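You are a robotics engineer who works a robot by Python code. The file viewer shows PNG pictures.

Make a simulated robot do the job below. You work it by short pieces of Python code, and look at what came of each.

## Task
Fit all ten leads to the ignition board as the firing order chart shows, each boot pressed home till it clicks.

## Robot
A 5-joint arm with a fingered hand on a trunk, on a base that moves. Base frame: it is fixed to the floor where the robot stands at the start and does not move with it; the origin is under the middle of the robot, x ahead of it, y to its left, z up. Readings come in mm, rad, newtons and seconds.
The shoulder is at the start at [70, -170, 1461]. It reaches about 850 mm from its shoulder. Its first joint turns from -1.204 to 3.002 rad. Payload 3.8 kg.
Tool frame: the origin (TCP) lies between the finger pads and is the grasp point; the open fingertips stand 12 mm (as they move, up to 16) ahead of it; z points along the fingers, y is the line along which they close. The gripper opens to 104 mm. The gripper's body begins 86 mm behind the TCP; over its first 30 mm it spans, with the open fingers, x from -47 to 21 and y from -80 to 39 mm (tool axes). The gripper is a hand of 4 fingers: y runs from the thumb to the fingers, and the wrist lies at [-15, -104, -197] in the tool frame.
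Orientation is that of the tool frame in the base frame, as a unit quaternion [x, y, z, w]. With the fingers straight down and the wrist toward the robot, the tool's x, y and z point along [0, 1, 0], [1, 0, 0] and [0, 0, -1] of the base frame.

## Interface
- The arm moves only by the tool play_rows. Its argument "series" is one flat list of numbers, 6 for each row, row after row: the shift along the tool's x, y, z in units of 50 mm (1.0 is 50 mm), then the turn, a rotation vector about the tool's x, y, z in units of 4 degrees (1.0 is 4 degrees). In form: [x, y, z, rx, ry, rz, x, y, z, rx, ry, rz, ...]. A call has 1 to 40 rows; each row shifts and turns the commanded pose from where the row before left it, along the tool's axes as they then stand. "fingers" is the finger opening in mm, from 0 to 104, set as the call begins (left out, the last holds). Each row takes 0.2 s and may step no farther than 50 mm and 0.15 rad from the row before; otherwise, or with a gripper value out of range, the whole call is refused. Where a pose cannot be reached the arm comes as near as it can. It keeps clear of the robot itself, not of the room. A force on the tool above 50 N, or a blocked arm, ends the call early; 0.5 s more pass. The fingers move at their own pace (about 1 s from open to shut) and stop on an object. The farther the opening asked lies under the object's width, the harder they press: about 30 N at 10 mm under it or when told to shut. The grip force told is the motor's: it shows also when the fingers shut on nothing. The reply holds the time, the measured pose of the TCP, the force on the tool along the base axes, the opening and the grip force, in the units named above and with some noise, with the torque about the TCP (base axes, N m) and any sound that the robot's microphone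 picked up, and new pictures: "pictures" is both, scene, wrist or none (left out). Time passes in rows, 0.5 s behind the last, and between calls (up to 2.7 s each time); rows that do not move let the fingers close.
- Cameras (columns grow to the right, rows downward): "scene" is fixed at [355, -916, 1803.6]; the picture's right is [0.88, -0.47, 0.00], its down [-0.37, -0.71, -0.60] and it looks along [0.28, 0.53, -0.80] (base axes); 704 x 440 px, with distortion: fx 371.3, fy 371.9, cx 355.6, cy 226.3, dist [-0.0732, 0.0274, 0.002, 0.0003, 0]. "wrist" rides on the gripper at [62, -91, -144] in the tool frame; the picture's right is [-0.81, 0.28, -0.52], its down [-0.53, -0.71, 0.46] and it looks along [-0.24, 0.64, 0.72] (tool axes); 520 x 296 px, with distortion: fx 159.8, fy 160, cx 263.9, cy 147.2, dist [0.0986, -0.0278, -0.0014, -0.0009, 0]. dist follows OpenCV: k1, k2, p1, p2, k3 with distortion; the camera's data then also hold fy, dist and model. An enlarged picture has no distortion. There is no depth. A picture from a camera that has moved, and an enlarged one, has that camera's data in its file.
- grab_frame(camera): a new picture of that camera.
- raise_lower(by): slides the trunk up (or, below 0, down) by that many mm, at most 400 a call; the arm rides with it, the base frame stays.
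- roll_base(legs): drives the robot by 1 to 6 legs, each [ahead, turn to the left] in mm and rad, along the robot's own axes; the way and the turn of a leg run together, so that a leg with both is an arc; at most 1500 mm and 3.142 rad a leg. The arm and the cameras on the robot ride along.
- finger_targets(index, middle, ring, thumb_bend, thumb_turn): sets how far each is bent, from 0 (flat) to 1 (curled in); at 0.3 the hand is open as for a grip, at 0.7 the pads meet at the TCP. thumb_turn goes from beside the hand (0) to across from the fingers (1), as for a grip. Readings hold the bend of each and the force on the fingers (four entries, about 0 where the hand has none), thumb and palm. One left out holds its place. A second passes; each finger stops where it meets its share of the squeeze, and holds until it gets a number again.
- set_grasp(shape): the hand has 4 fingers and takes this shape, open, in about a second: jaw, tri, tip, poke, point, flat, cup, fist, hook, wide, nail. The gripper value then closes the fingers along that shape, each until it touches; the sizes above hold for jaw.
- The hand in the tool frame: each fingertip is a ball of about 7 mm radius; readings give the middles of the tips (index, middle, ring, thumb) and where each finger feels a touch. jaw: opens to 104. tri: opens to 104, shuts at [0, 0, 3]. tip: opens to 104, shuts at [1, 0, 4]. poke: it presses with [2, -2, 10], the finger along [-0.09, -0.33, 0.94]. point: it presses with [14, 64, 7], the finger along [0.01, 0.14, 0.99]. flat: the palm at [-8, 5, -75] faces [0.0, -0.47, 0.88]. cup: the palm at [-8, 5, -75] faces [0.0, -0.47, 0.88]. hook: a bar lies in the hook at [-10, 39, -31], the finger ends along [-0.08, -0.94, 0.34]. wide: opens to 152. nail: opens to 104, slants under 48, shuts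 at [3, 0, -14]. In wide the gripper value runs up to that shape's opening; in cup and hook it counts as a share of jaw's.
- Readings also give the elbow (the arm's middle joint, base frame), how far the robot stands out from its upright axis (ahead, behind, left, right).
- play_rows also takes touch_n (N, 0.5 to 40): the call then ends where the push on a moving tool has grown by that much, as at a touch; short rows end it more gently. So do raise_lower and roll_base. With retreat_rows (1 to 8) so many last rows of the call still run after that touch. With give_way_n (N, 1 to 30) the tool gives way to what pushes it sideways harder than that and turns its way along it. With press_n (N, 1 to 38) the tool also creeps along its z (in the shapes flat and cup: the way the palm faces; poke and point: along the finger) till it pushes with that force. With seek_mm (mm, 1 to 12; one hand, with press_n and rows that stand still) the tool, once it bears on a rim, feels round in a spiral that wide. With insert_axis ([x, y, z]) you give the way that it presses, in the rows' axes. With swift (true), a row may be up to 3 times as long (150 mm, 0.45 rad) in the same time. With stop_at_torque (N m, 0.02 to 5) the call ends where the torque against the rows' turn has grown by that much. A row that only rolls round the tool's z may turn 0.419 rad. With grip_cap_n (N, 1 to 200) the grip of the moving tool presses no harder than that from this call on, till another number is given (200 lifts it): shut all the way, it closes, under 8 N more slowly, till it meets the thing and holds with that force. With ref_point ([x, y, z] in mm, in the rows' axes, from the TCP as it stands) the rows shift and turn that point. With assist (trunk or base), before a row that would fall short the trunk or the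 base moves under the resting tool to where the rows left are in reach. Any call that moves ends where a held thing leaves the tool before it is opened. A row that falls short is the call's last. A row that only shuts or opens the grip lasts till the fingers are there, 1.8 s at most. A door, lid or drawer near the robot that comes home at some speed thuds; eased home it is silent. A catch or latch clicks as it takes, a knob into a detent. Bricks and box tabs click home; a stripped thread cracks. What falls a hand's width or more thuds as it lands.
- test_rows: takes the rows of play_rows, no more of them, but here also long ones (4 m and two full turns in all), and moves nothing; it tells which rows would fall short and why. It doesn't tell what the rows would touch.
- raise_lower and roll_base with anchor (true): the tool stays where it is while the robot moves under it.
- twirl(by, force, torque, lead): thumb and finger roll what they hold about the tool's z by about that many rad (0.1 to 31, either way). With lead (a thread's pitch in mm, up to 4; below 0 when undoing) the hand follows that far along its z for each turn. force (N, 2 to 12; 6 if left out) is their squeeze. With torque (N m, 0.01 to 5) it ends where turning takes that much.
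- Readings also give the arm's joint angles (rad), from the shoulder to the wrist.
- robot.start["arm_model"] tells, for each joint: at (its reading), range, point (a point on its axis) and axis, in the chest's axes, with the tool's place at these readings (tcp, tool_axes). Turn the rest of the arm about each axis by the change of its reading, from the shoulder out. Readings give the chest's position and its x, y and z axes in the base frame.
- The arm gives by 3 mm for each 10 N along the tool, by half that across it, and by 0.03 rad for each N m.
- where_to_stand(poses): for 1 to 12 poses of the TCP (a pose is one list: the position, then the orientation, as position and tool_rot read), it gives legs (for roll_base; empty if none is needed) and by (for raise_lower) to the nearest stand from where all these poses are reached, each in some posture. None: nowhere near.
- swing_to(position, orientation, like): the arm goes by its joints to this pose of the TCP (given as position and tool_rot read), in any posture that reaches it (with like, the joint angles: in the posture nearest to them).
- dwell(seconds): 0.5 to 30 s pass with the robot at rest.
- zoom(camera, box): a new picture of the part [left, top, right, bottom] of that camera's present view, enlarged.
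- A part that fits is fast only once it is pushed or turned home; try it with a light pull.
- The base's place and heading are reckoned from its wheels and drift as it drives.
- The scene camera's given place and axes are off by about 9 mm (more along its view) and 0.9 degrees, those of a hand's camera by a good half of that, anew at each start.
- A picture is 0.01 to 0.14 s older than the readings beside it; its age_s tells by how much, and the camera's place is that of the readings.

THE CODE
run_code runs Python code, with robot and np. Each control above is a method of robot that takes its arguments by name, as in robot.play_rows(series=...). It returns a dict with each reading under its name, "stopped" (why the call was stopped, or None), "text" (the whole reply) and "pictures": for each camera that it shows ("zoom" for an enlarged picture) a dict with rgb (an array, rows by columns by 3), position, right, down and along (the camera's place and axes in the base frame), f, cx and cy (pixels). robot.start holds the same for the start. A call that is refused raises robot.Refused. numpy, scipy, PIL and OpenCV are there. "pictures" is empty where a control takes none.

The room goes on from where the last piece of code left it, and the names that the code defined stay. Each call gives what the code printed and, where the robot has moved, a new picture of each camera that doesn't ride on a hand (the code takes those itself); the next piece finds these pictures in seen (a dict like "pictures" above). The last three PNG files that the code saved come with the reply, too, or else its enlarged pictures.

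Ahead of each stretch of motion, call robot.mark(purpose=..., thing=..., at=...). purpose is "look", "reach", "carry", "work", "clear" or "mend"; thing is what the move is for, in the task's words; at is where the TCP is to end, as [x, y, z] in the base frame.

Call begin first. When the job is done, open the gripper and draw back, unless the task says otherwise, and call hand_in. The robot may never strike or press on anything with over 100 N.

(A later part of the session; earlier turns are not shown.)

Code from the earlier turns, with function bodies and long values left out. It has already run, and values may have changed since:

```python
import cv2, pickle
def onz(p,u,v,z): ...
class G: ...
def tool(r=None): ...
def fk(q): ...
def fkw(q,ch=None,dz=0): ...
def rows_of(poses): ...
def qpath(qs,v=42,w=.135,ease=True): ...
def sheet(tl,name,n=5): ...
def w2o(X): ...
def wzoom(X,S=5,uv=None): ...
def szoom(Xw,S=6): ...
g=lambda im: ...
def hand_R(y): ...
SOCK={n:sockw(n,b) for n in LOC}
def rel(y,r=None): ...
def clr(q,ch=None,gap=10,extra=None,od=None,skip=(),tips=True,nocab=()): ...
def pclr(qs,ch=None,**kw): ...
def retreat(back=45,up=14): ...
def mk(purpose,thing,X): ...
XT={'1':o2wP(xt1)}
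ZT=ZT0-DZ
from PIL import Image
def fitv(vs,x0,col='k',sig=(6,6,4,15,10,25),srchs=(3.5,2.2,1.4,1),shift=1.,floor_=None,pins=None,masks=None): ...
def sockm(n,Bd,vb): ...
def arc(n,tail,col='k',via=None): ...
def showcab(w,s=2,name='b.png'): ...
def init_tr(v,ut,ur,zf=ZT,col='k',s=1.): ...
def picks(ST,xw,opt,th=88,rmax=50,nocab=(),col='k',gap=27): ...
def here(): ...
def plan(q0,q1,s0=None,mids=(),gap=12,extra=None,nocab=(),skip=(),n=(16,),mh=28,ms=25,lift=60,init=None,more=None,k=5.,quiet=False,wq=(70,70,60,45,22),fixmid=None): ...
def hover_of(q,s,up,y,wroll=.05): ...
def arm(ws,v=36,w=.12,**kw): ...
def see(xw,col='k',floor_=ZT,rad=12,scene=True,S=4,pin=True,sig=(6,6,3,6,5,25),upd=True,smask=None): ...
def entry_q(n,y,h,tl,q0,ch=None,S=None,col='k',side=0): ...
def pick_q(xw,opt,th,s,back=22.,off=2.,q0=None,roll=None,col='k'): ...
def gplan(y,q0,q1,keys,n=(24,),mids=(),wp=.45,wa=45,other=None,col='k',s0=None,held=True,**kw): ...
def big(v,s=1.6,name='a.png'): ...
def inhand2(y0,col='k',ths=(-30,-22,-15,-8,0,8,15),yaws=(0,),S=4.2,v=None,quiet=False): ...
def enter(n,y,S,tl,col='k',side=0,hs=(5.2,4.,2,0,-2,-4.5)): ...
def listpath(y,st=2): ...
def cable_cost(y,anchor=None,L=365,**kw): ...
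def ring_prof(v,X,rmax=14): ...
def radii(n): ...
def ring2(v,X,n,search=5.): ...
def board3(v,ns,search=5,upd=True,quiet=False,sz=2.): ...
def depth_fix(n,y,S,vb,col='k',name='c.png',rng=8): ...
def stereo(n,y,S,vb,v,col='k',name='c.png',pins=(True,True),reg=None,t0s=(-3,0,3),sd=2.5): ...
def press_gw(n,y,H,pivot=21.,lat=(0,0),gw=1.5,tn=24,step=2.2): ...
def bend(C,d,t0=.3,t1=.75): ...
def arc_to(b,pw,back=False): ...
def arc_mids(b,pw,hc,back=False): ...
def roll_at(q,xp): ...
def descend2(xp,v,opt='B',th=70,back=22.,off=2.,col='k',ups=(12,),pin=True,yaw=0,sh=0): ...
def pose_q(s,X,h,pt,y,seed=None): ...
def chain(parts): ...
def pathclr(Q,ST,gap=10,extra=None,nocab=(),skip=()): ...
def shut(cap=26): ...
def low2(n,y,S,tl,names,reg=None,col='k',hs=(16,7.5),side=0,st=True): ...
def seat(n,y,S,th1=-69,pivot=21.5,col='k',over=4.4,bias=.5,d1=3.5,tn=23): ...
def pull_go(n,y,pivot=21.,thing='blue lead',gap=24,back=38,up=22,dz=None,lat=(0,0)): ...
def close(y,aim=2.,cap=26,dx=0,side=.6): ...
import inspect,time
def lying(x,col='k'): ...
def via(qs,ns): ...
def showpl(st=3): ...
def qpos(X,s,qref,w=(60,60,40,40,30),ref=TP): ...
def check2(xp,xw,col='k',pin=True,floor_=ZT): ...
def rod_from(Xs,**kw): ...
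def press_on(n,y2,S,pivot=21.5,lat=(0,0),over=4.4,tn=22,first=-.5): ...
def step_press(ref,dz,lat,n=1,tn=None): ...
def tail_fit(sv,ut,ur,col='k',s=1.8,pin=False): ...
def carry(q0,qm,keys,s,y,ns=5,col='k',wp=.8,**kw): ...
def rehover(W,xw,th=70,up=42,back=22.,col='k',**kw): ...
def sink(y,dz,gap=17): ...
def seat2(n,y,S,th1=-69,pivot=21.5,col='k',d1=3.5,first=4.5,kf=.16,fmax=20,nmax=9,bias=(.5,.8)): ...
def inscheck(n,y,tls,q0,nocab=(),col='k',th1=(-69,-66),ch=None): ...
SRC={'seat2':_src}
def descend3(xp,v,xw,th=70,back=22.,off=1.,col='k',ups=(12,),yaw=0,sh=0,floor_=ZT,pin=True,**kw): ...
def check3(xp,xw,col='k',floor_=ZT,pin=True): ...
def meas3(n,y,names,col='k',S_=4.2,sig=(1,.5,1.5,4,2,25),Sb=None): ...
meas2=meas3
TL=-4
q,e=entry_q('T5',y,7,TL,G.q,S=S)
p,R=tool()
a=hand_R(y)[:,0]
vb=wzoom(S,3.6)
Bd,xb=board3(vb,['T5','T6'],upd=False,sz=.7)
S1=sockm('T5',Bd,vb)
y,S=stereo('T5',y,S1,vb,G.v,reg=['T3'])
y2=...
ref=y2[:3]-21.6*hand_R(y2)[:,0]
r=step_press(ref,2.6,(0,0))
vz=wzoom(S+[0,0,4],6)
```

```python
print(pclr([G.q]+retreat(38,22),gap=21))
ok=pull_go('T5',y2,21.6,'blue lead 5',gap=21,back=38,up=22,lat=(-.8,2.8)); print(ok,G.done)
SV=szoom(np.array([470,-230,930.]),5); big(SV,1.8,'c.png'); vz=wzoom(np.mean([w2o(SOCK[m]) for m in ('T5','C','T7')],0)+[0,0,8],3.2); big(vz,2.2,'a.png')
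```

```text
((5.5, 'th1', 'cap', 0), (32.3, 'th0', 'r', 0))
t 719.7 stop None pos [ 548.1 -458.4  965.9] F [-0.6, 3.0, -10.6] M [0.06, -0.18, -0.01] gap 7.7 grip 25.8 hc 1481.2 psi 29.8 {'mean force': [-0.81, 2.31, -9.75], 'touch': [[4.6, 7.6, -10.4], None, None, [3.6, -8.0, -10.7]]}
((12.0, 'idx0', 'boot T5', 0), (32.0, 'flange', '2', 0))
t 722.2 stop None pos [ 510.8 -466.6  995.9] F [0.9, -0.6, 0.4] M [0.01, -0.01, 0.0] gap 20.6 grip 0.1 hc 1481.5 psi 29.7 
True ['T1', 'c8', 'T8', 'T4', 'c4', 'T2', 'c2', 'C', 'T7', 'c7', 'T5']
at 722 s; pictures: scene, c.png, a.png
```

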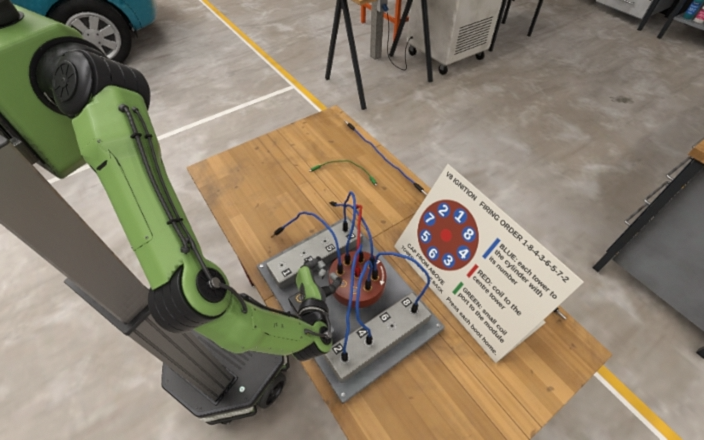

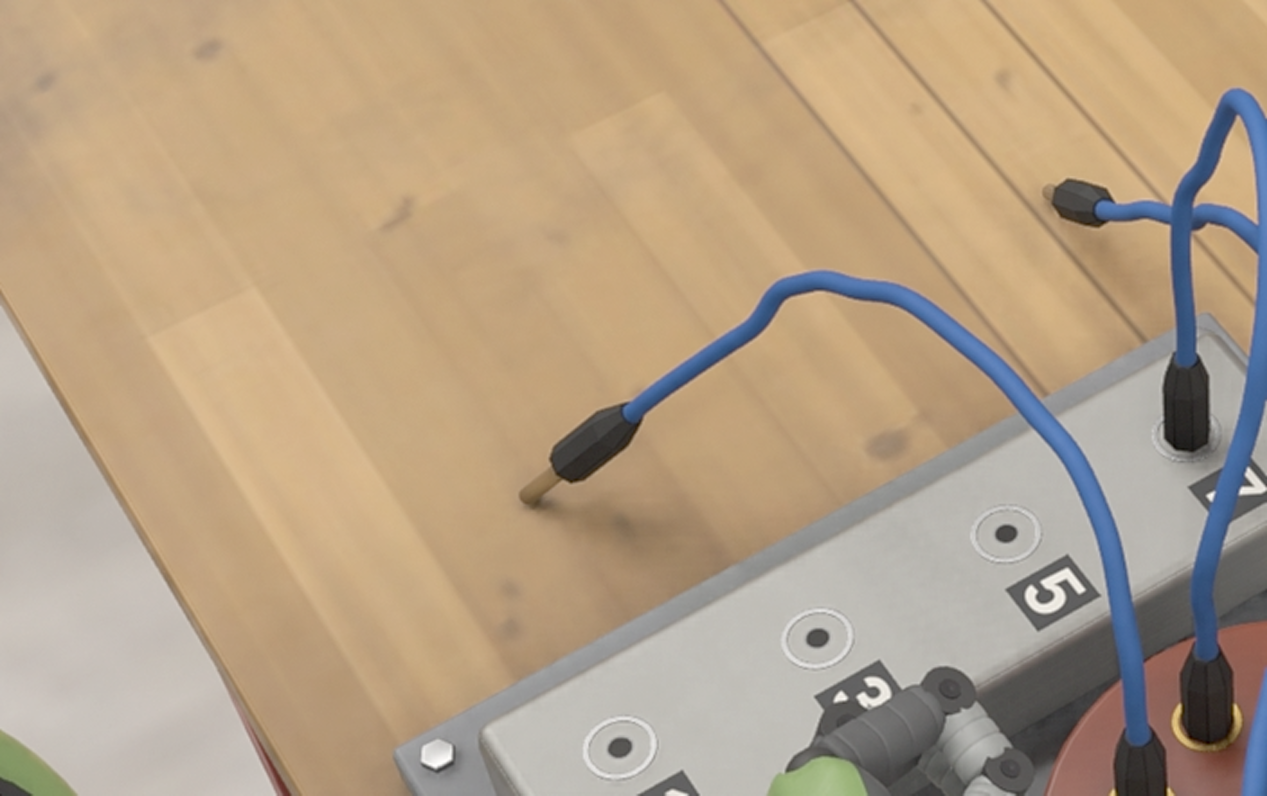

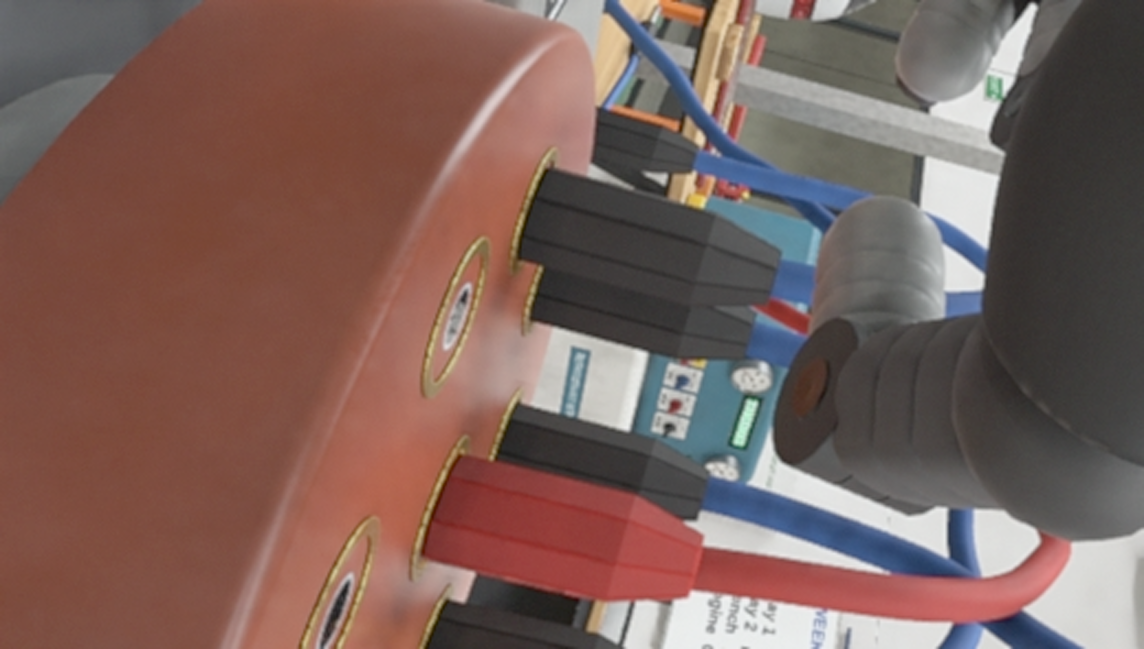

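```python
va=wzoom(w2o(SOCK['T5'])+[0,0,5],6); vc=wzoom(w2o(SOCK['C'])+[0,0,5],6); Image.fromarray(cv2.resize(np.hstack([g(va['rgb'])[:,130:390],g(vc['rgb'])[:,130:390]]),None,fx=2.4,fy=2.4,interpolation=cv2.INTER_CUBIC)).save('b.png')
def tail_fit2(sv,ut,ur,col='k',s=1.8):
    for x0 in init_tr(sv,ut,ur,s=s):
        if np.isfinite(x0).all() and x0[4]>15: x=fitv([sv],x0,col,sig=(4,4,3,6,6,25),floor_=ZT,srchs=(2.5,1.6,1)); sheet(G.tl,'a.png'); return x
XT['5']=tail_fit2(SV,(530,494),(632,412)); G.cab['5']=arc('T5',XT['5']); s0=here()
for th in (62,70,78):
    for a in picks(s0[None],XT['5'],'B',th,70,gap=24,nocab=('5',))[0]: print(th,a['roll'],a['q'].round(2),a['hard'],a['soft'])
```

```text
fit [ 444.56 -207.81  883.76  149.79   48.45    2.54] sd [0.1 0.2 0.2 0.6 0.3 2.3] shift [] [114] 0.12
62 -9 [-0.52  0.11  1.9  -0.75 -0.47] (31.3, 'idx1', 'table') (142.9, 'ring3', '1')
70 0 [-0.58  0.11  1.86 -0.49 -0.61] (28.6, 'th1', 'plate') (152.6, 'ring3', '1')
78 7 [-0.62  0.1   1.79 -0.23 -0.72] (24.8, 'th1', 'plate') (162.4, 'ring3', '1')
at 722 s; pictures: b.png, a.png
```

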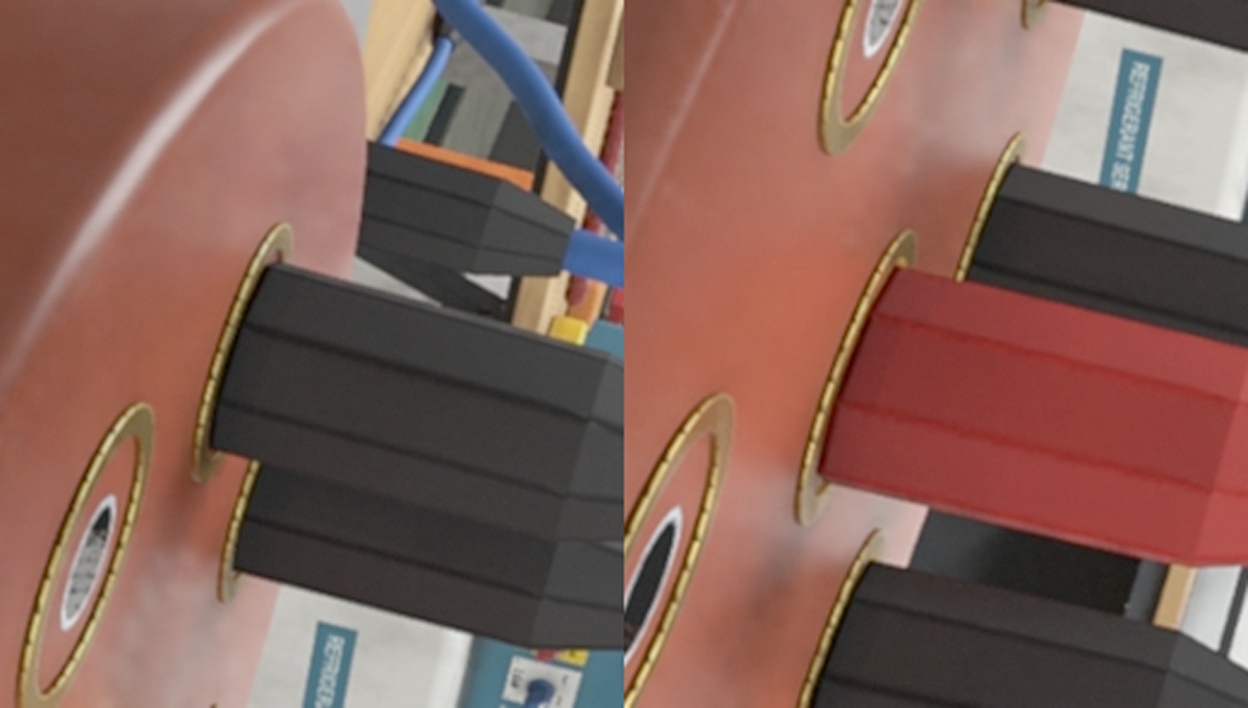

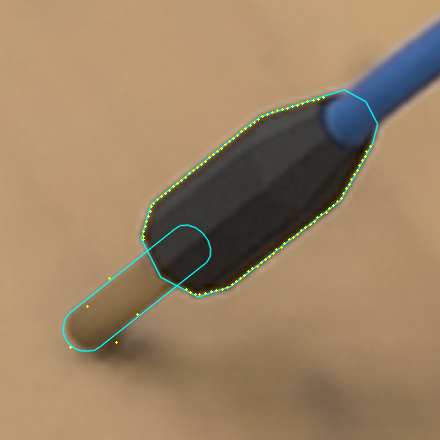

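```python
qg,yg,ro=pick_q(XT['5'],'B',65,s0,off=0); qh=hover_of(qg,s0,42,yg); print(qg,qh,clr(qh,gap=24)); res=[]
for X in ((430,-380,1010),(410,-320,1000)):
    qm0=qpos(X,s0,G.q*.5+qh*.5)
    W=plan(G.q,qh,n=(16,),gap=24,mh=35,ms=30,lift=0,init=via([G.q,qm0,qh],(8,8))); res.append((G.pl['cost'],W,dict(G.pl)))
res.sort(key=lambda t:t[0]); W=res[0][1]; G.pl=res[0][2]; showpl(2)
def testw(ws,v=36,w=.12): qs=qpath(list(ws),v=v,w=w); print(len(qs),robot.test_rows(series=rows_of([fk(q) for q in qs[:40]]))['text'][:260])
testw(list(W[0])+[qg])
```

```text
[-0.54  0.11  1.87 -0.64 -0.52] [-0.6   0.08  2.03 -0.73 -0.56] ((66.0, 'th1', 'plate'), (32.1, 'th0', '5'))
cost 2229 hard 34 th1 @2 soft 29 idx0 @14 top 996 len 277
cost 2169 hard 34 th1 @2 soft 29 idx0 @14 top 996 len 277
[  29. 1482.] [ 515. -464.  996.] [ 0.87  0.38 -0.32] [-0.79  0.86  1.1   1.23 -0.7 ]
[  29. 1482.] [ 499. -429.  990.] [ 0.88  0.37 -0.3 ] [-0.83  0.81  1.25  1.1  -0.8 ]
[  29. 1482.] [ 487. -392.  983.] [ 0.9   0.33 -0.3 ] [-0.85  0.75  1.4   0.94 -0.87]
[  29. 1482.] [ 479. -356.  976.] [ 0.91  0.25 -0.34] [-0.87  0.67  1.55  0.73 -0.91]
[  29. 1482.] [ 471. -322.  969.] [ 0.9   0.15 -0.41] [-0.87  0.57  1.7   0.49 -0.9 ]
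[  29. 1482.] [ 464. -289.  963.] [ 0.85  0.02 -0.53] [-0.85  0.45  1.84  0.22 -0.85]
[  29. 1482.] [ 458. -259.  955.] [ 0.73 -0.1  -0.68] [-0.81  0.3   1.96 -0.07 -0.75]
[  29. 1482.] [ 454. -232.  943.] [ 0.54 -0.19 -0.82] [-0.72  0.17  2.02 -0.39 -0.64]
[  29. 1482.] [ 451. -208.  926.] [ 0.31 -0.25 -0.92] [-0.6   0.08  2.03 -0.73 -0.56]
[  29. 1482.] [ 451. -208.  926.] [ 0.31 -0.25 -0.92] [-0.6   0.08  2.03 -0.73 -0.56]
16 every row is in reach
fingertips at the last pose, as now bent (base frame): [[460.0, -204.0, 898.0], [446.0, -218.0, 935.0], [454.0, -226.0, 949.0], [438.0, -232.0, 901.0]]
at 722 s; pictures: scene
```

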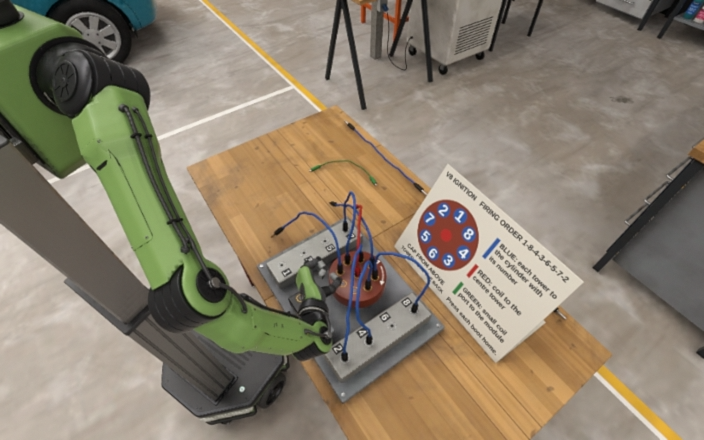

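```python
mk('reach','free boot of blue lead 5',fkw(qg)[0]); arm(list(W[0]),v=28,fingers=24,still=1)
xp,v=see(XT['5']); print(xp); x,y=descend3(xp,v,XT['5'],th=65,off=.5,back=22.5)
```

```text
t 726.8 stop None pos [ 443.6 -212.5  926.8] F [0.6, 0.2, 0.5] M [-0.01, 0.01, -0.01] gap 23.0 grip 0.1 hc 1481.5 psi 29.7 
fit [ 437.51 -215.11  883.9   150.6    45.2     3.99] sd [0.2 0.  0.3 0.4 0.6 3.1] shift [] [122] 0.19
fit [ 437.18 -215.27  884.84  148.55   48.59    6.98] sd [0.2 0.  0.2 0.2 0.2 1.1] shift [0.29 0.   0.13] [121, 113] 0.11
moved [ 0.4 -3.4  1.1 -1.8  0.1  4.4]
[ 437.18 -215.27  884.84  148.55   48.59    6.98]
[-0.55  0.12  1.87 -0.61 -0.5 ] roll -3.8 ((27.8, 'th1', 'plate'), (2.4, 'ring1', '5'))
t 728.4 stop None pos [ 454.9 -225.2  890.1] F [0.5, -0.6, -0.4] M [-0.03, -0.01, -0.01] gap 23.0 grip 0.0 hc 1481.5 psi 29.7 
[0.0, 0.0, 0.0, 0.0, 0.0, 0.1]
fit [ 436.14 -215.32  884.75  147.06   47.06    5.35] sd [0.2 0.  0.2 0.3 0.3 0.6] shift [ 0.34 -0.08 -0.06] [123, 50] 0.11
[ 22.09  -1.06  -5.05 -66.55   0.94   0.  ]
   index back 21.3 boot outward by -0.6 side 21.0
   middle back 45.9 boot outward by 26.7 side -3.0
   thumb back 22.2 boot outward by 1.5 side -18.8
at 728 s; pictures: scene, a.png, c.png
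```

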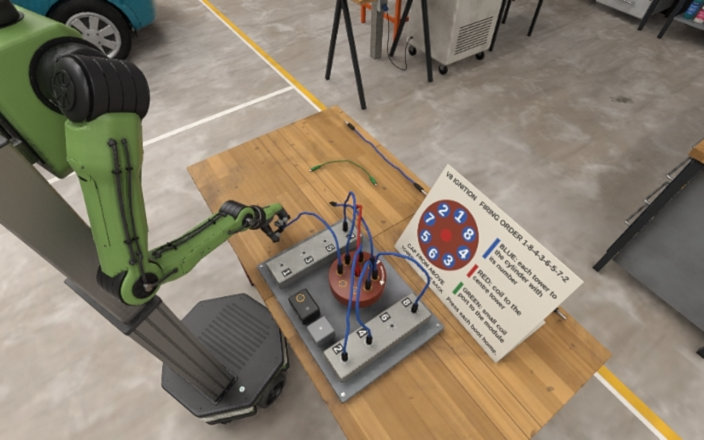

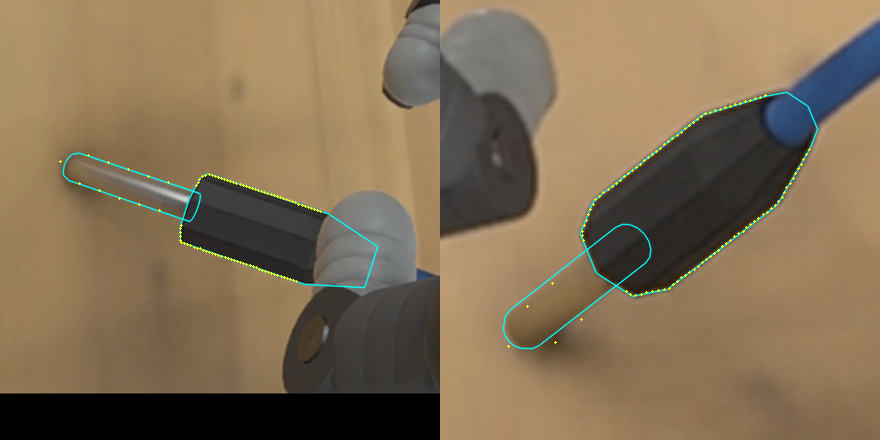

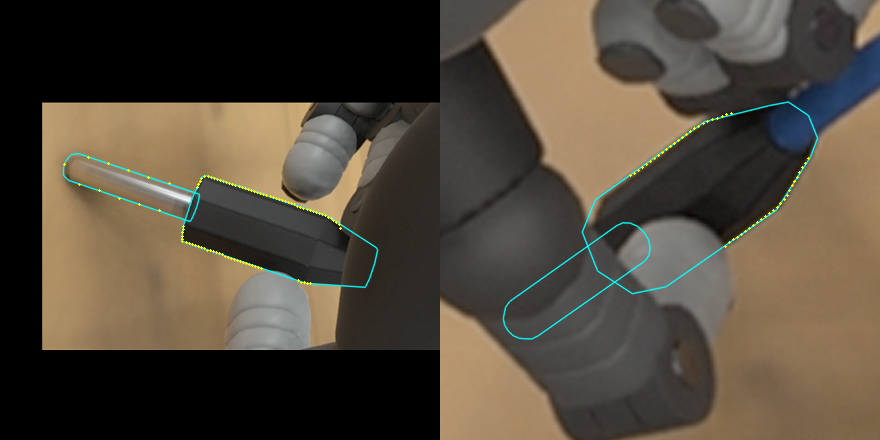

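```python
r=close(y,aim=-1.); y=inhand2(y,ths=(-8,0,8)); rel(y)
y5=y.copy(); y5[5]=0
for th_,tl in ((y5[3],0),): inscheck('c5',y5,(0,-3),[-.62,.56,1.55,.29,-.78],('5',),th1=(-66,-63))
```

```text
t 729.9 stop None pos [ 455.9 -227.5  889.7] F [1.2, 0.8, 0.0] M [0.0, 0.0, 0.0] gap 8.6 grip 26.5 hc 1481.5 psi 29.7 {'mean force': [0.02, 0.17, -0.07], 'touch': [[3.9, 7.1, -10.6], None, None, [2.6, -9.0, -11.9]]}
   [21.6, 0.0, 0.0, 0.1, 21.4, 0.1] [[3.2, 11.0, -13.2], [-9.6, -4.3, -52.9], [-24.5, -7.7, -61.0], [2.1, -13.7, -14.5]] [0.74, 0.97, 0.99, 0.5, 1.0]
in hand [ 21.1  -1.4  -3.7 -66.5  -1.   -2.1] ([85], 0.11)
   index back 20.4 boot outward by 1.6 side 12.0
   middle back 47.7 boot outward by 32.9 side -3.7
   thumb back 21.5 boot outward by 2.3 side -12.7
0 [(22, 9, (46.0, 'cam', 'coil')), (7.5, 6, (31.6, 'cam', 'coil')), (-4.5, 3, (20.6, 'cam', 'coil'))]
-3 [(22, 7, (53.9, 'cam', 'coil')), (7.5, 4, (39.8, 'cam', 'coil')), (-4.5, 2, (29.3, 'cam', 'coil'))]
-66 [(-12, 2, ((18.5, 'cam', 'coil'), (62.1, 'idx0', '7'))), (-20, 1, ((12.7, 'cam', 'coil'), (62.1, 'idx0', '7'))), (-30, 0, ((7.5, 'cam', 'coil'), (63.3, 'idx0', '7')))]
-63 [(-12, 1, ((27.3, 'cam', 'coil'), (61.8, 'idx0', '7'))), (-20, 0, ((21.5, 'cam', 'coil'), (61.8, 'idx0', '7'))), (-30, -2, ((12.9, 'idx1', 'bankL'), (62.9, 'idx0', '7')))]
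at 730 s; pictures: scene, a.png
```

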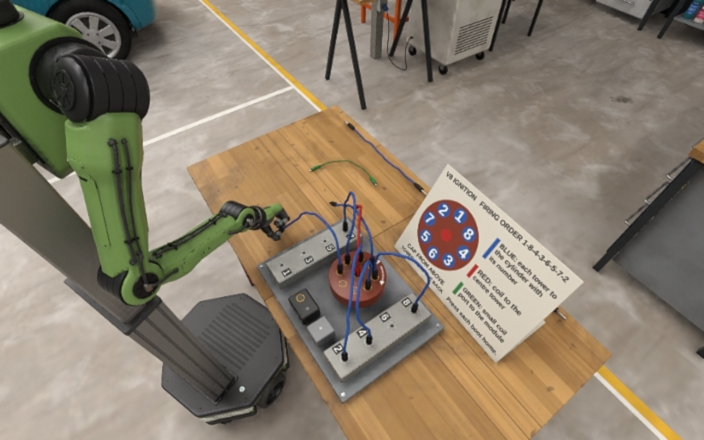

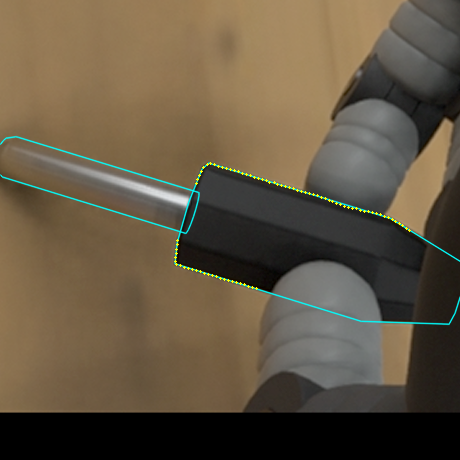

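```python
TL=-3; qI,e=entry_q('c5',y5,22,TL,[-.65,.65,1.55,.35,-.75])
W=gplan(y5,G.q,qI,[((452,-222,935),155,58),((495,-275,982),170,76)],n=(14,),mh=22,ms=20,nocab=('5',),other=cable_cost(y5,SOCK['T5'],own='5')); listpath(y5,2); testw(W[0])
mk('carry','blue lead 5 to cylinder 5',fkw(qI)[0]); r=arm(list(W[0]),v=20,w=.08,still=1); print(r['finger forces'])
y1=inhand2(y5,ths=(-15,-8,0,8,15)); rel(y1); NM=['c5','c3']; y,S=meas2('c5',y1,NM); big(G.vb,1.8,'b.png')
sv=szoom(np.array([560,-350,990.]),3.6); big(sv,1.8,'c.png')
```

```text
cost 4950 hard 14 plug @1 soft 64 elbow @1 top 992 len 215
[  30. 1482.] [ 444. -210.  882.  150.   47.] [-0.55  0.12  1.87 -0.61 -0.5 ] e -36
[  30. 1482.] [ 449. -217.  913.  152.   54.] [-0.63  0.16  1.96 -0.5  -0.59] e -28
[  30. 1482.] [ 457. -227.  940.  153.   61.] [-0.7   0.23  2.02 -0.38 -0.64] e -22
[  30. 1482.] [ 469. -242.  961.  156.   68.] [-0.75  0.34  2.04 -0.25 -0.67] e -15
[  30. 1482.] [ 485. -260.  973.  164.   74.] [-0.77  0.47  2.01 -0.11 -0.69] e -7
[  30. 1482.] [ 507. -279.  977.  175.   80.] [-0.78  0.6   1.93  0.04 -0.71] e 0
[  30. 1482.] [ 531. -302.  974. -172.   84.] [-0.75  0.69  1.81  0.19 -0.71] e 5
[  30. 1482.] [ 557. -328.  969. -173.   87.] [-0.71  0.74  1.67  0.35 -0.69] e 7
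11 every row is in reach
fingertips at the last pose, as now bent (base frame): [[549.0, -323.0, 990.0], [521.0, -343.0, 1018.0], [521.0, -346.0, 1036.0], [551.0, -348.0, 991.0]]
t 733.7 stop None pos [ 563.8 -332.7  987.2] F [0.0, 0.8, -0.4] M [-0.05, -0.01, 0.01] gap 8.7 grip 26.3 hc 1481.5 psi 29.7 {'touch': [[4.0, 7.5, -11.2], None, None, [3.0, -8.6, -11.6]]}
[22.3, 0.1, 0.0, 0.0, 22.3, 0.1]
in hand [ 20.5  -0.7  -2.6 -63.8   0.8 -16.9] ([84], 0.13)
   index back 20.1 boot outward by 1.9 side 11.9
   middle back 51.6 boot outward by 37.8 side -1.4
   thumb back 22.1 boot outward by 2.7 side -12.6
board [-0.2 -0.   0.  -0.6  8.6 -5. ] [('c5', np.float64(0.31), np.float64(1.3), 0.1), ('c3', np.float64(0.35), np.float64(-0.1), 0.1)]
y [ 20.5  -0.8  -2.8 -64.5   0.4 -17.6] [83] 0.14 ball-S [ 3.5  1.5 22.1] dir [-0.02  0.02 -1.  ] Sz -0.0
at 734 s; pictures: scene, a.png, b.png, c.png
```

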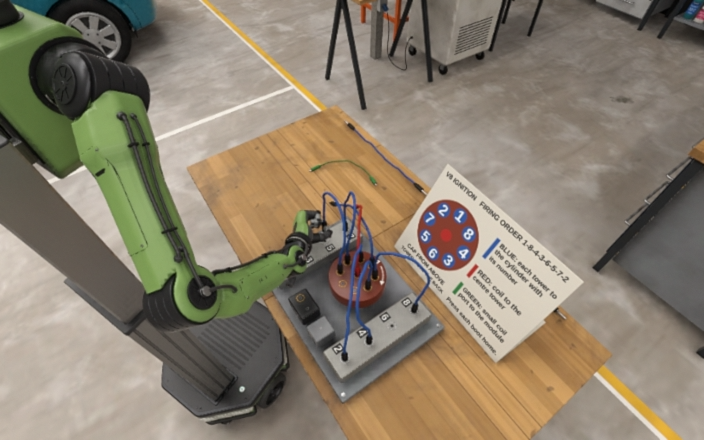

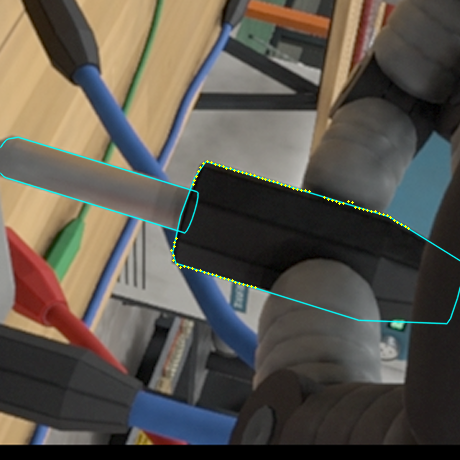

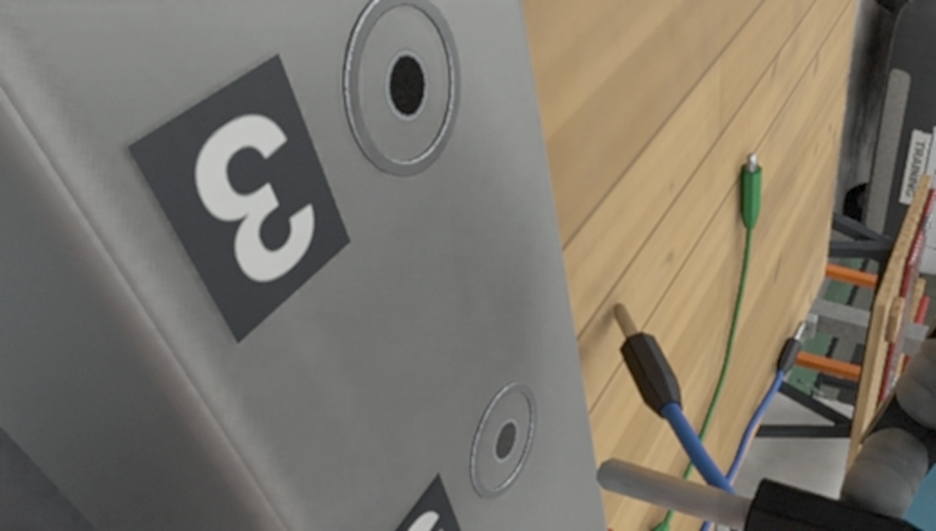

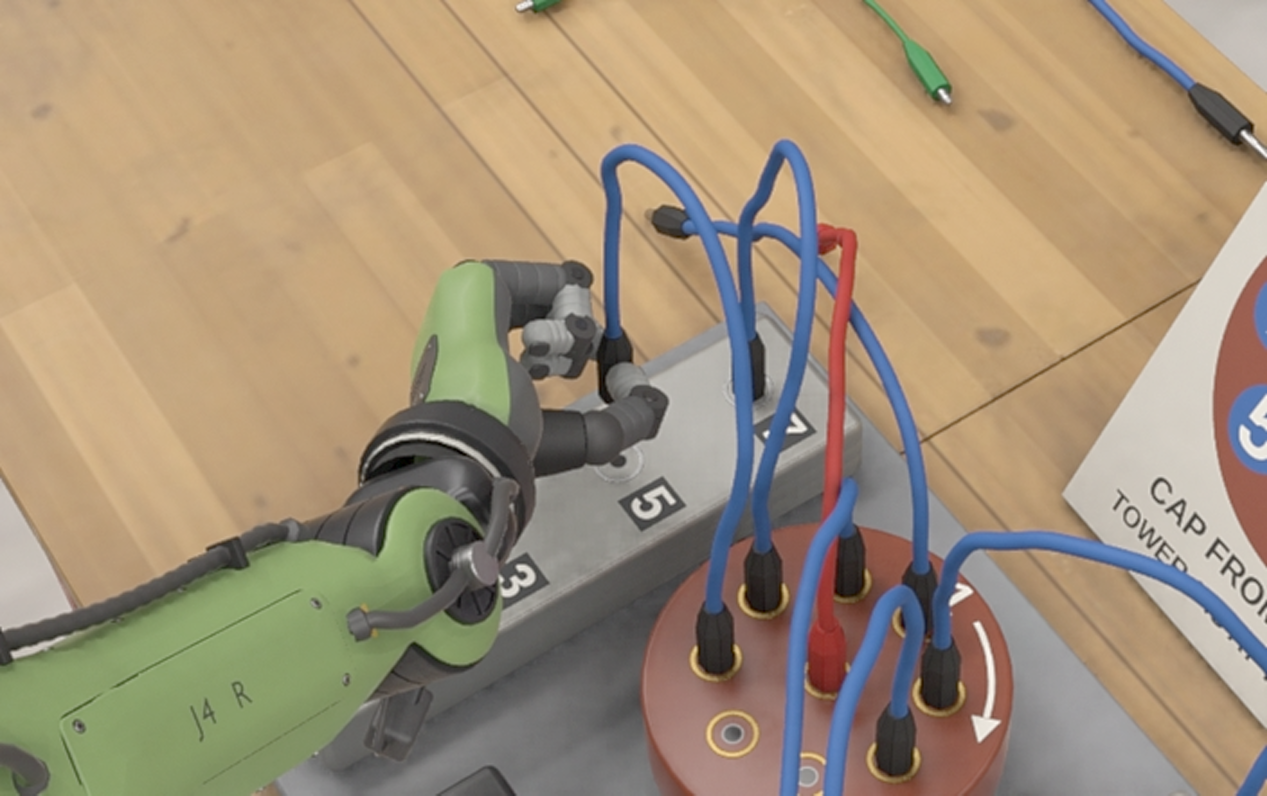

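```python
REG={}
for m_ in ('c1','c3','c5'): uv,_,s_=ring2(SV,SOCK[m_],m_,2.); REG[m_]=onz(SV,uv[0],uv[1],SOCK[m_][2]); print(m_,(REG[m_]-SOCK[m_]).round(1),s_)
svb=szoom(np.array([500,-520,930.]),5)
for m_ in ('T3','T6','coil','coilS','mod'):
    try: uv,_,s_=ring2(svb,SOCK[m_],m_,2.); REG[m_]=onz(svb,uv[0],uv[1],SOCK[m_][2]); print(m_,(REG[m_]-SOCK[m_]).round(1),s_)
    except Exception as e: print(m_,e)
_src=inspect.getsource(stereo).replace("for m_ in (reg or [n]):","for m_ in (reg or ([] if n in REG else [n])):").replace("Sw=SOCK[n]+np.median(D,0)","Sw=SOCK[n]+np.median(D,0) if len(D) else REG[n]"); exec(_src); SRC['stereo']=_src
TL=-1; y,S=low2('c5',y,S,TL,NM,hs=(14,8)); rel(y); print(S-SOCK['c5'])
```

```text
c1 [-0.1  0.1  0. ] 0.39541911863586304
c3 [-0.2  0.1  0. ] 0.3729239339391111
c5 [-0.3  0.1  0. ] 0.3346402802977797
T3 [-0.1  0.1 -0. ] 0.36611087349267923
T6 [-0.   0.2  0. ] 0.47957181179969904
coil [0. 0. 0.] 0.49999999554549557
coilS [ 0.  -0.1  0. ] 0.5
mod [ 0.2 -0.3  0. ] 0.346483991825584
e 5 ((42.6, 'cam', 'coil'), (-7.2, 'ring4', '5'))
t 734.8 stop None pos [ 559.9 -333.1  972.2] F [-0.2, 0.7, 0.4] M [-0.02, 0.01, -0.02] gap 8.7 grip 26.2 hc 1481.5 psi 29.7 {'touch': [[4.3, 6.1, -11.1], None, None, [3.7, -8.3, -12.0]]}
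board [-1.8 -1.6  2.7 -0.6 10.3 -8. ] [('c5', np.float64(0.32), np.float64(0.4), 0.1), ('c3', np.float64(0.34), np.float64(-0.0), 0.1)]
y [ 20.5  -1.   -3.  -64.9  -0.1 -16.7] [80] 0.15 ball-S [1.7 2.3 7.3] dir [-0.02 -0.01 -1.  ] Sz 0.7
stereo y [ 21.   -1.3  -3.4 -66.3  -0.9  -8.9] t 1.7 [-0.   0.1  0. ] [115, 73] 153 ball-S [-0.7  0.6  7.7] dir [-0.05 -0.03 -1.  ]
   index back 20.4 boot outward by 1.8 side 12.0
   middle back 49.9 boot outward by 39.0 side -2.2
   thumb back 21.7 boot outward by 2.7 side -12.6
[-9.04 -8.78  0.13]
at 735 s; pictures: scene, a.png, b.png, c.png
```

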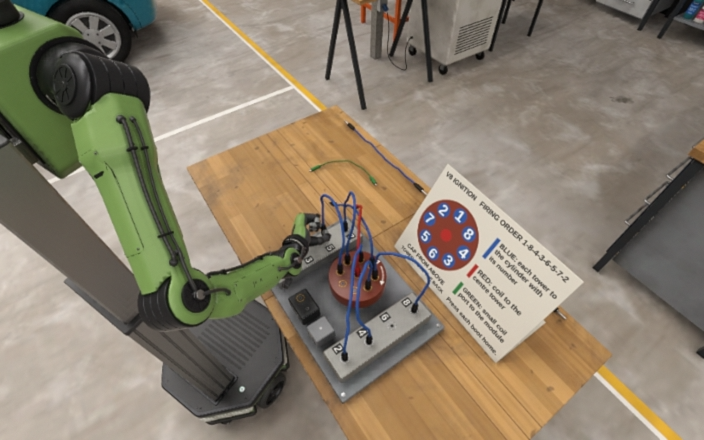

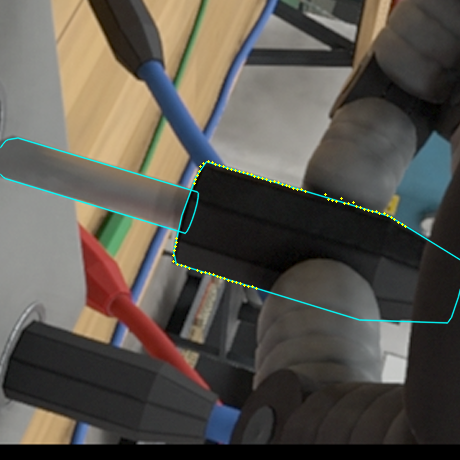

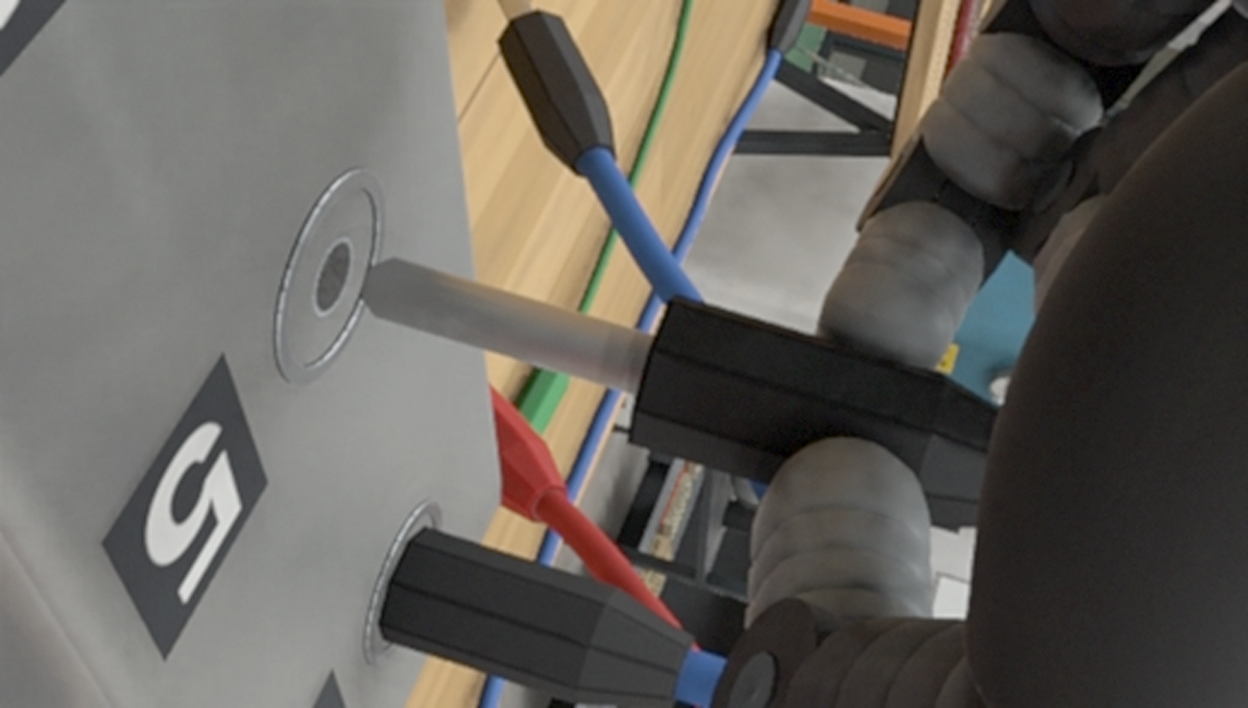

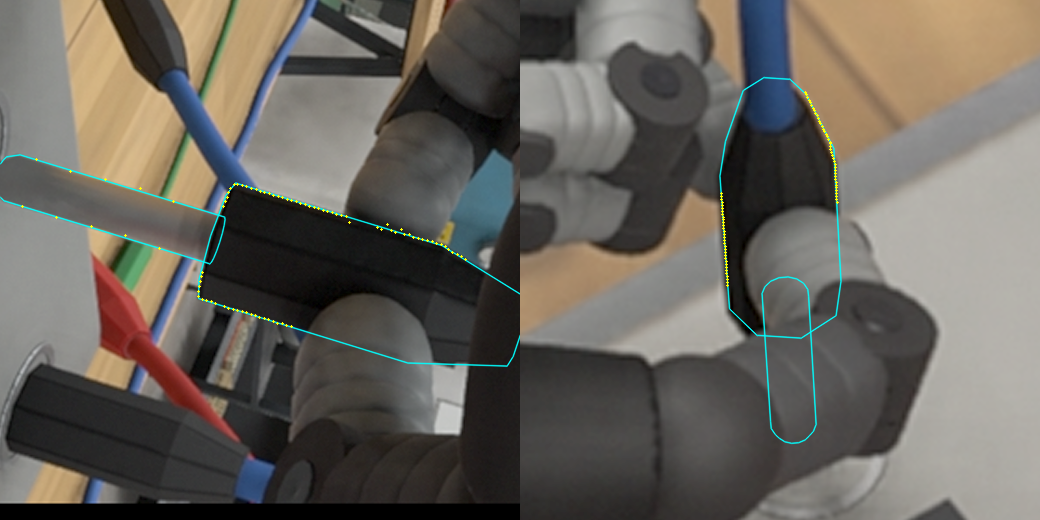

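```python
S=S+np.array([-.7,-.6,.3]); mk('work','blue lead 5 in cylinder 5',S+[0,0,22])
r=enter('c5',y,S,-2)
if not r['stopped'] and abs(r['wrist_force'][2])<2.5:
    y2,r=seat2('c5',y,S,th1=-63,pivot=21.,bias=(0,.8)); ref=y2[:3]-21.*hand_R(y2)[:,0]
    vz=wzoom(S+[0,0,4],6); big(vz,2.,'a.png')
```

```text
t 736.5 stop stopped in row 6: the force on the tool changed by as much as was asked; the commanded pose now lies on the row's line, as far along as the tool got pos [ 560.2 -334.6  965.3] F [0.1, 0.3, 0.1] M [0.02, -0.06, 0.01] gap 8.7 grip 26.2 hc 1481.4 psi 29.7 {'touch': [[4.6, 6.7, -10.9], None, None, [4.7, -8.4, -12.4]], 'stopped in row 6': "the force on the tool changed by as much as was asked; the commanded pose now lies on the row's line, as far along as the tool got"}
ball-S [0.1 0.2 0.7]
at 737 s; pictures: scene, b.png
```

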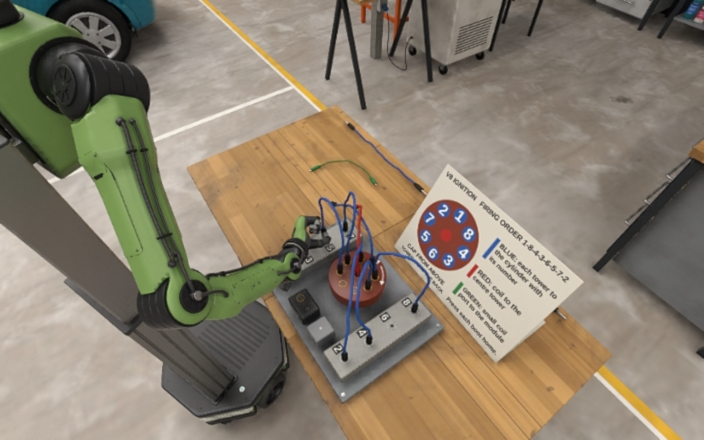

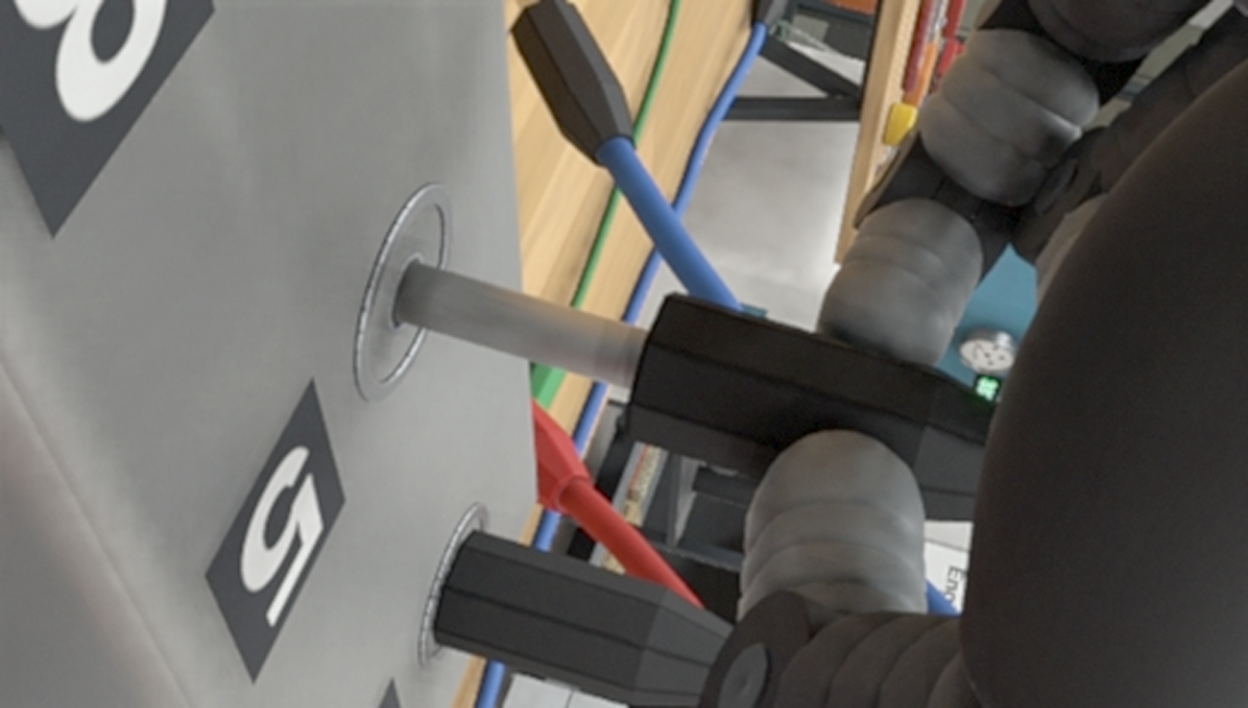

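```python
r=enter('c5',y,S,-2,hs=(-1,-3,-5))
if not r['stopped'] and abs(r['wrist_force'][2])<3.5:
    y2,r=seat2('c5',y,S,th1=-63,pivot=21.,bias=(0,.8)); ref=y2[:3]-21.*hand_R(y2)[:,0]
    vz=wzoom(S+[0,0,4],6); big(vz,2.,'a.png')
```

```text
t 737.6 stop None pos [ 559.8 -334.7  959.6] F [0.9, 0.4, 1.2] M [-0.01, -0.05, -0.05] gap 8.2 grip 25.7 hc 1481.5 psi 29.8 {'touch': [[5.5, 6.5, -12.1], None, None, [3.5, -9.7, -11.6]]}
ball-S [ 0.  0. -5.]
left 13.8 [2.14 1.5  5.19] [0.05, 0.01, -0.01] None 
left 7.8 [1.9  2.86 8.9 ] [-0.01, 0.05, -0.02] None 
left 3.2 [0.3  1.28 9.59] [-0.01, 0.08, -0.02] None 
left -1.2 [0.46 1.72 9.6 ] [0.01, 0.11, 0.0] None 
left -5.5 [-0.68 -0.62 16.26] [-0.03, 0.17, -0.01] snap 
lat [ 2.4 -1.2] [25.3, 0.0, 0.1, 0.0, 25.7, 0.0]
at 743 s; pictures: scene, b.png, a.png
```

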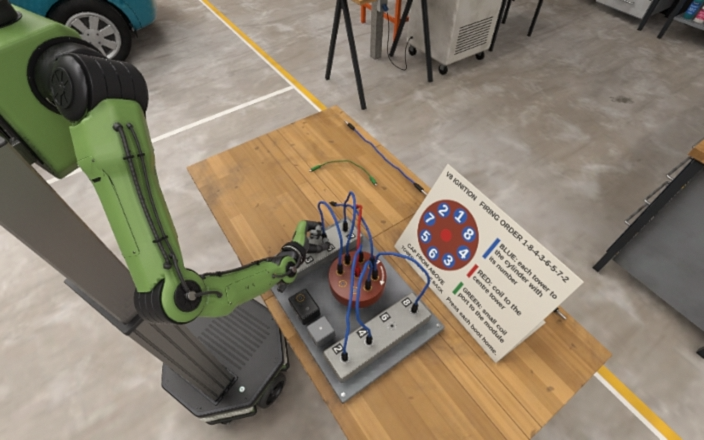

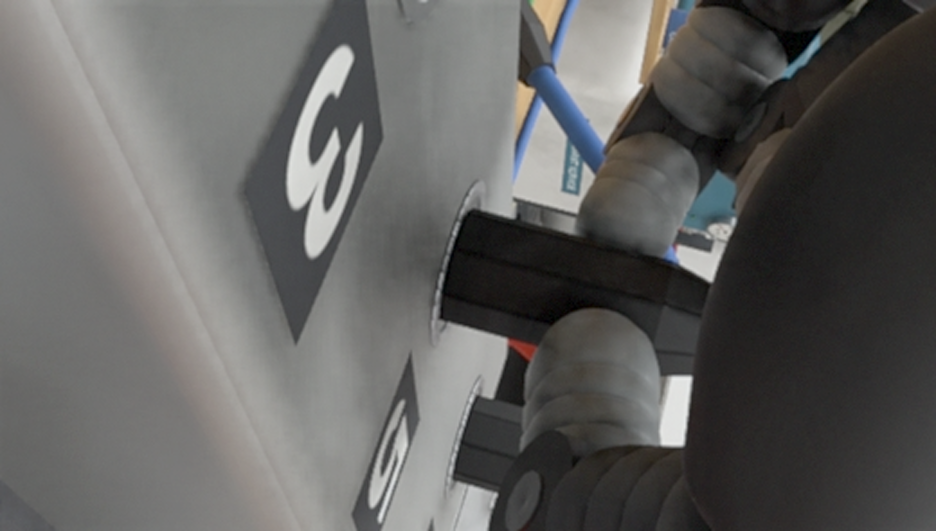

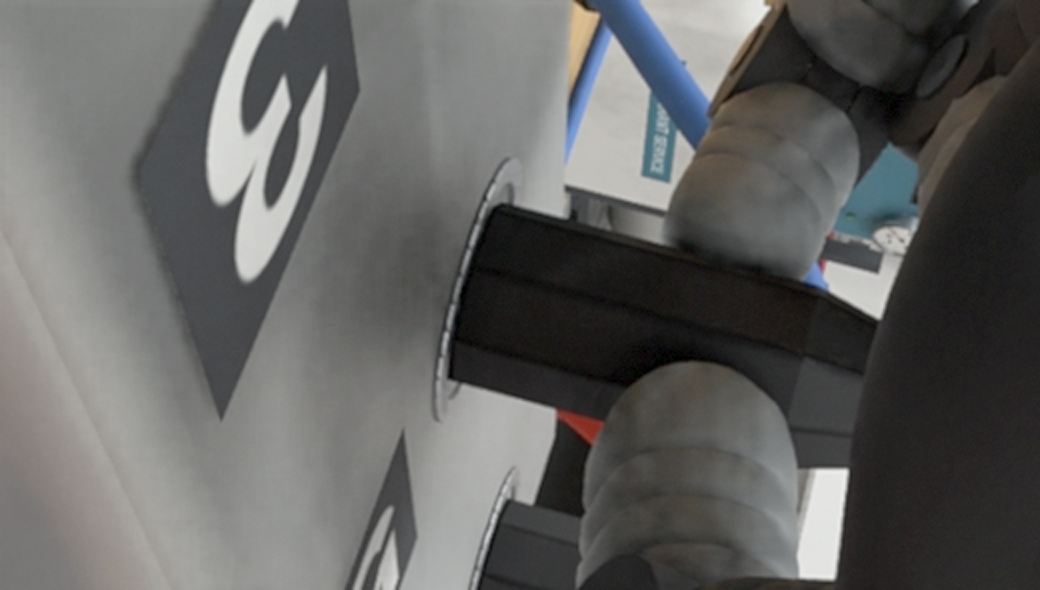

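```python
print(pclr([G.q]+retreat(38,28),gap=22,nocab=('5',)))
ok=pull_go('c5',y2,21.,'blue lead 5',gap=22,back=38,up=28,dz=(-3,-5.5,-7.2),lat=(0,1.5)); print(ok,G.done)
G.cab['5']=arc('T5','c5'); sv=szoom(np.array([580,-400,990.]),3.6); showcab(sv,1.8,'c.png')
```

```text
((8.0, 'idx1', 'bankL', 0), (63.1, 'idx0', '7', 0))
t 744.4 stop None pos [ 560.6 -335.7  937.4] F [1.1, 4.4, -4.8] M [-0.01, -0.07, -0.05] gap 8.5 grip 26.2 hc 1481.5 psi 29.8 {'mean force': [-0.01, 4.19, -3.99], 'touch': [[4.8, 6.5, -9.3], None, None, [2.7, -8.9, -12.7]]}
((10.0, 'idx0', 'boot c5', 0), (7.0, 'ring3', '5', 1))
t 747.5 stop None pos [ 521.7 -337.2  975.2] F [1.0, 0.9, 0.2] M [0.03, 0.0, -0.01] gap 22.7 grip 0.1 hc 1481.3 psi 29.7 
True ['T1', 'c8', 'T8', 'T4', 'c4', 'T2', 'c2', 'C', 'T7', 'c7', 'T5', 'c5']
at 747 s; pictures: scene, c.png
```

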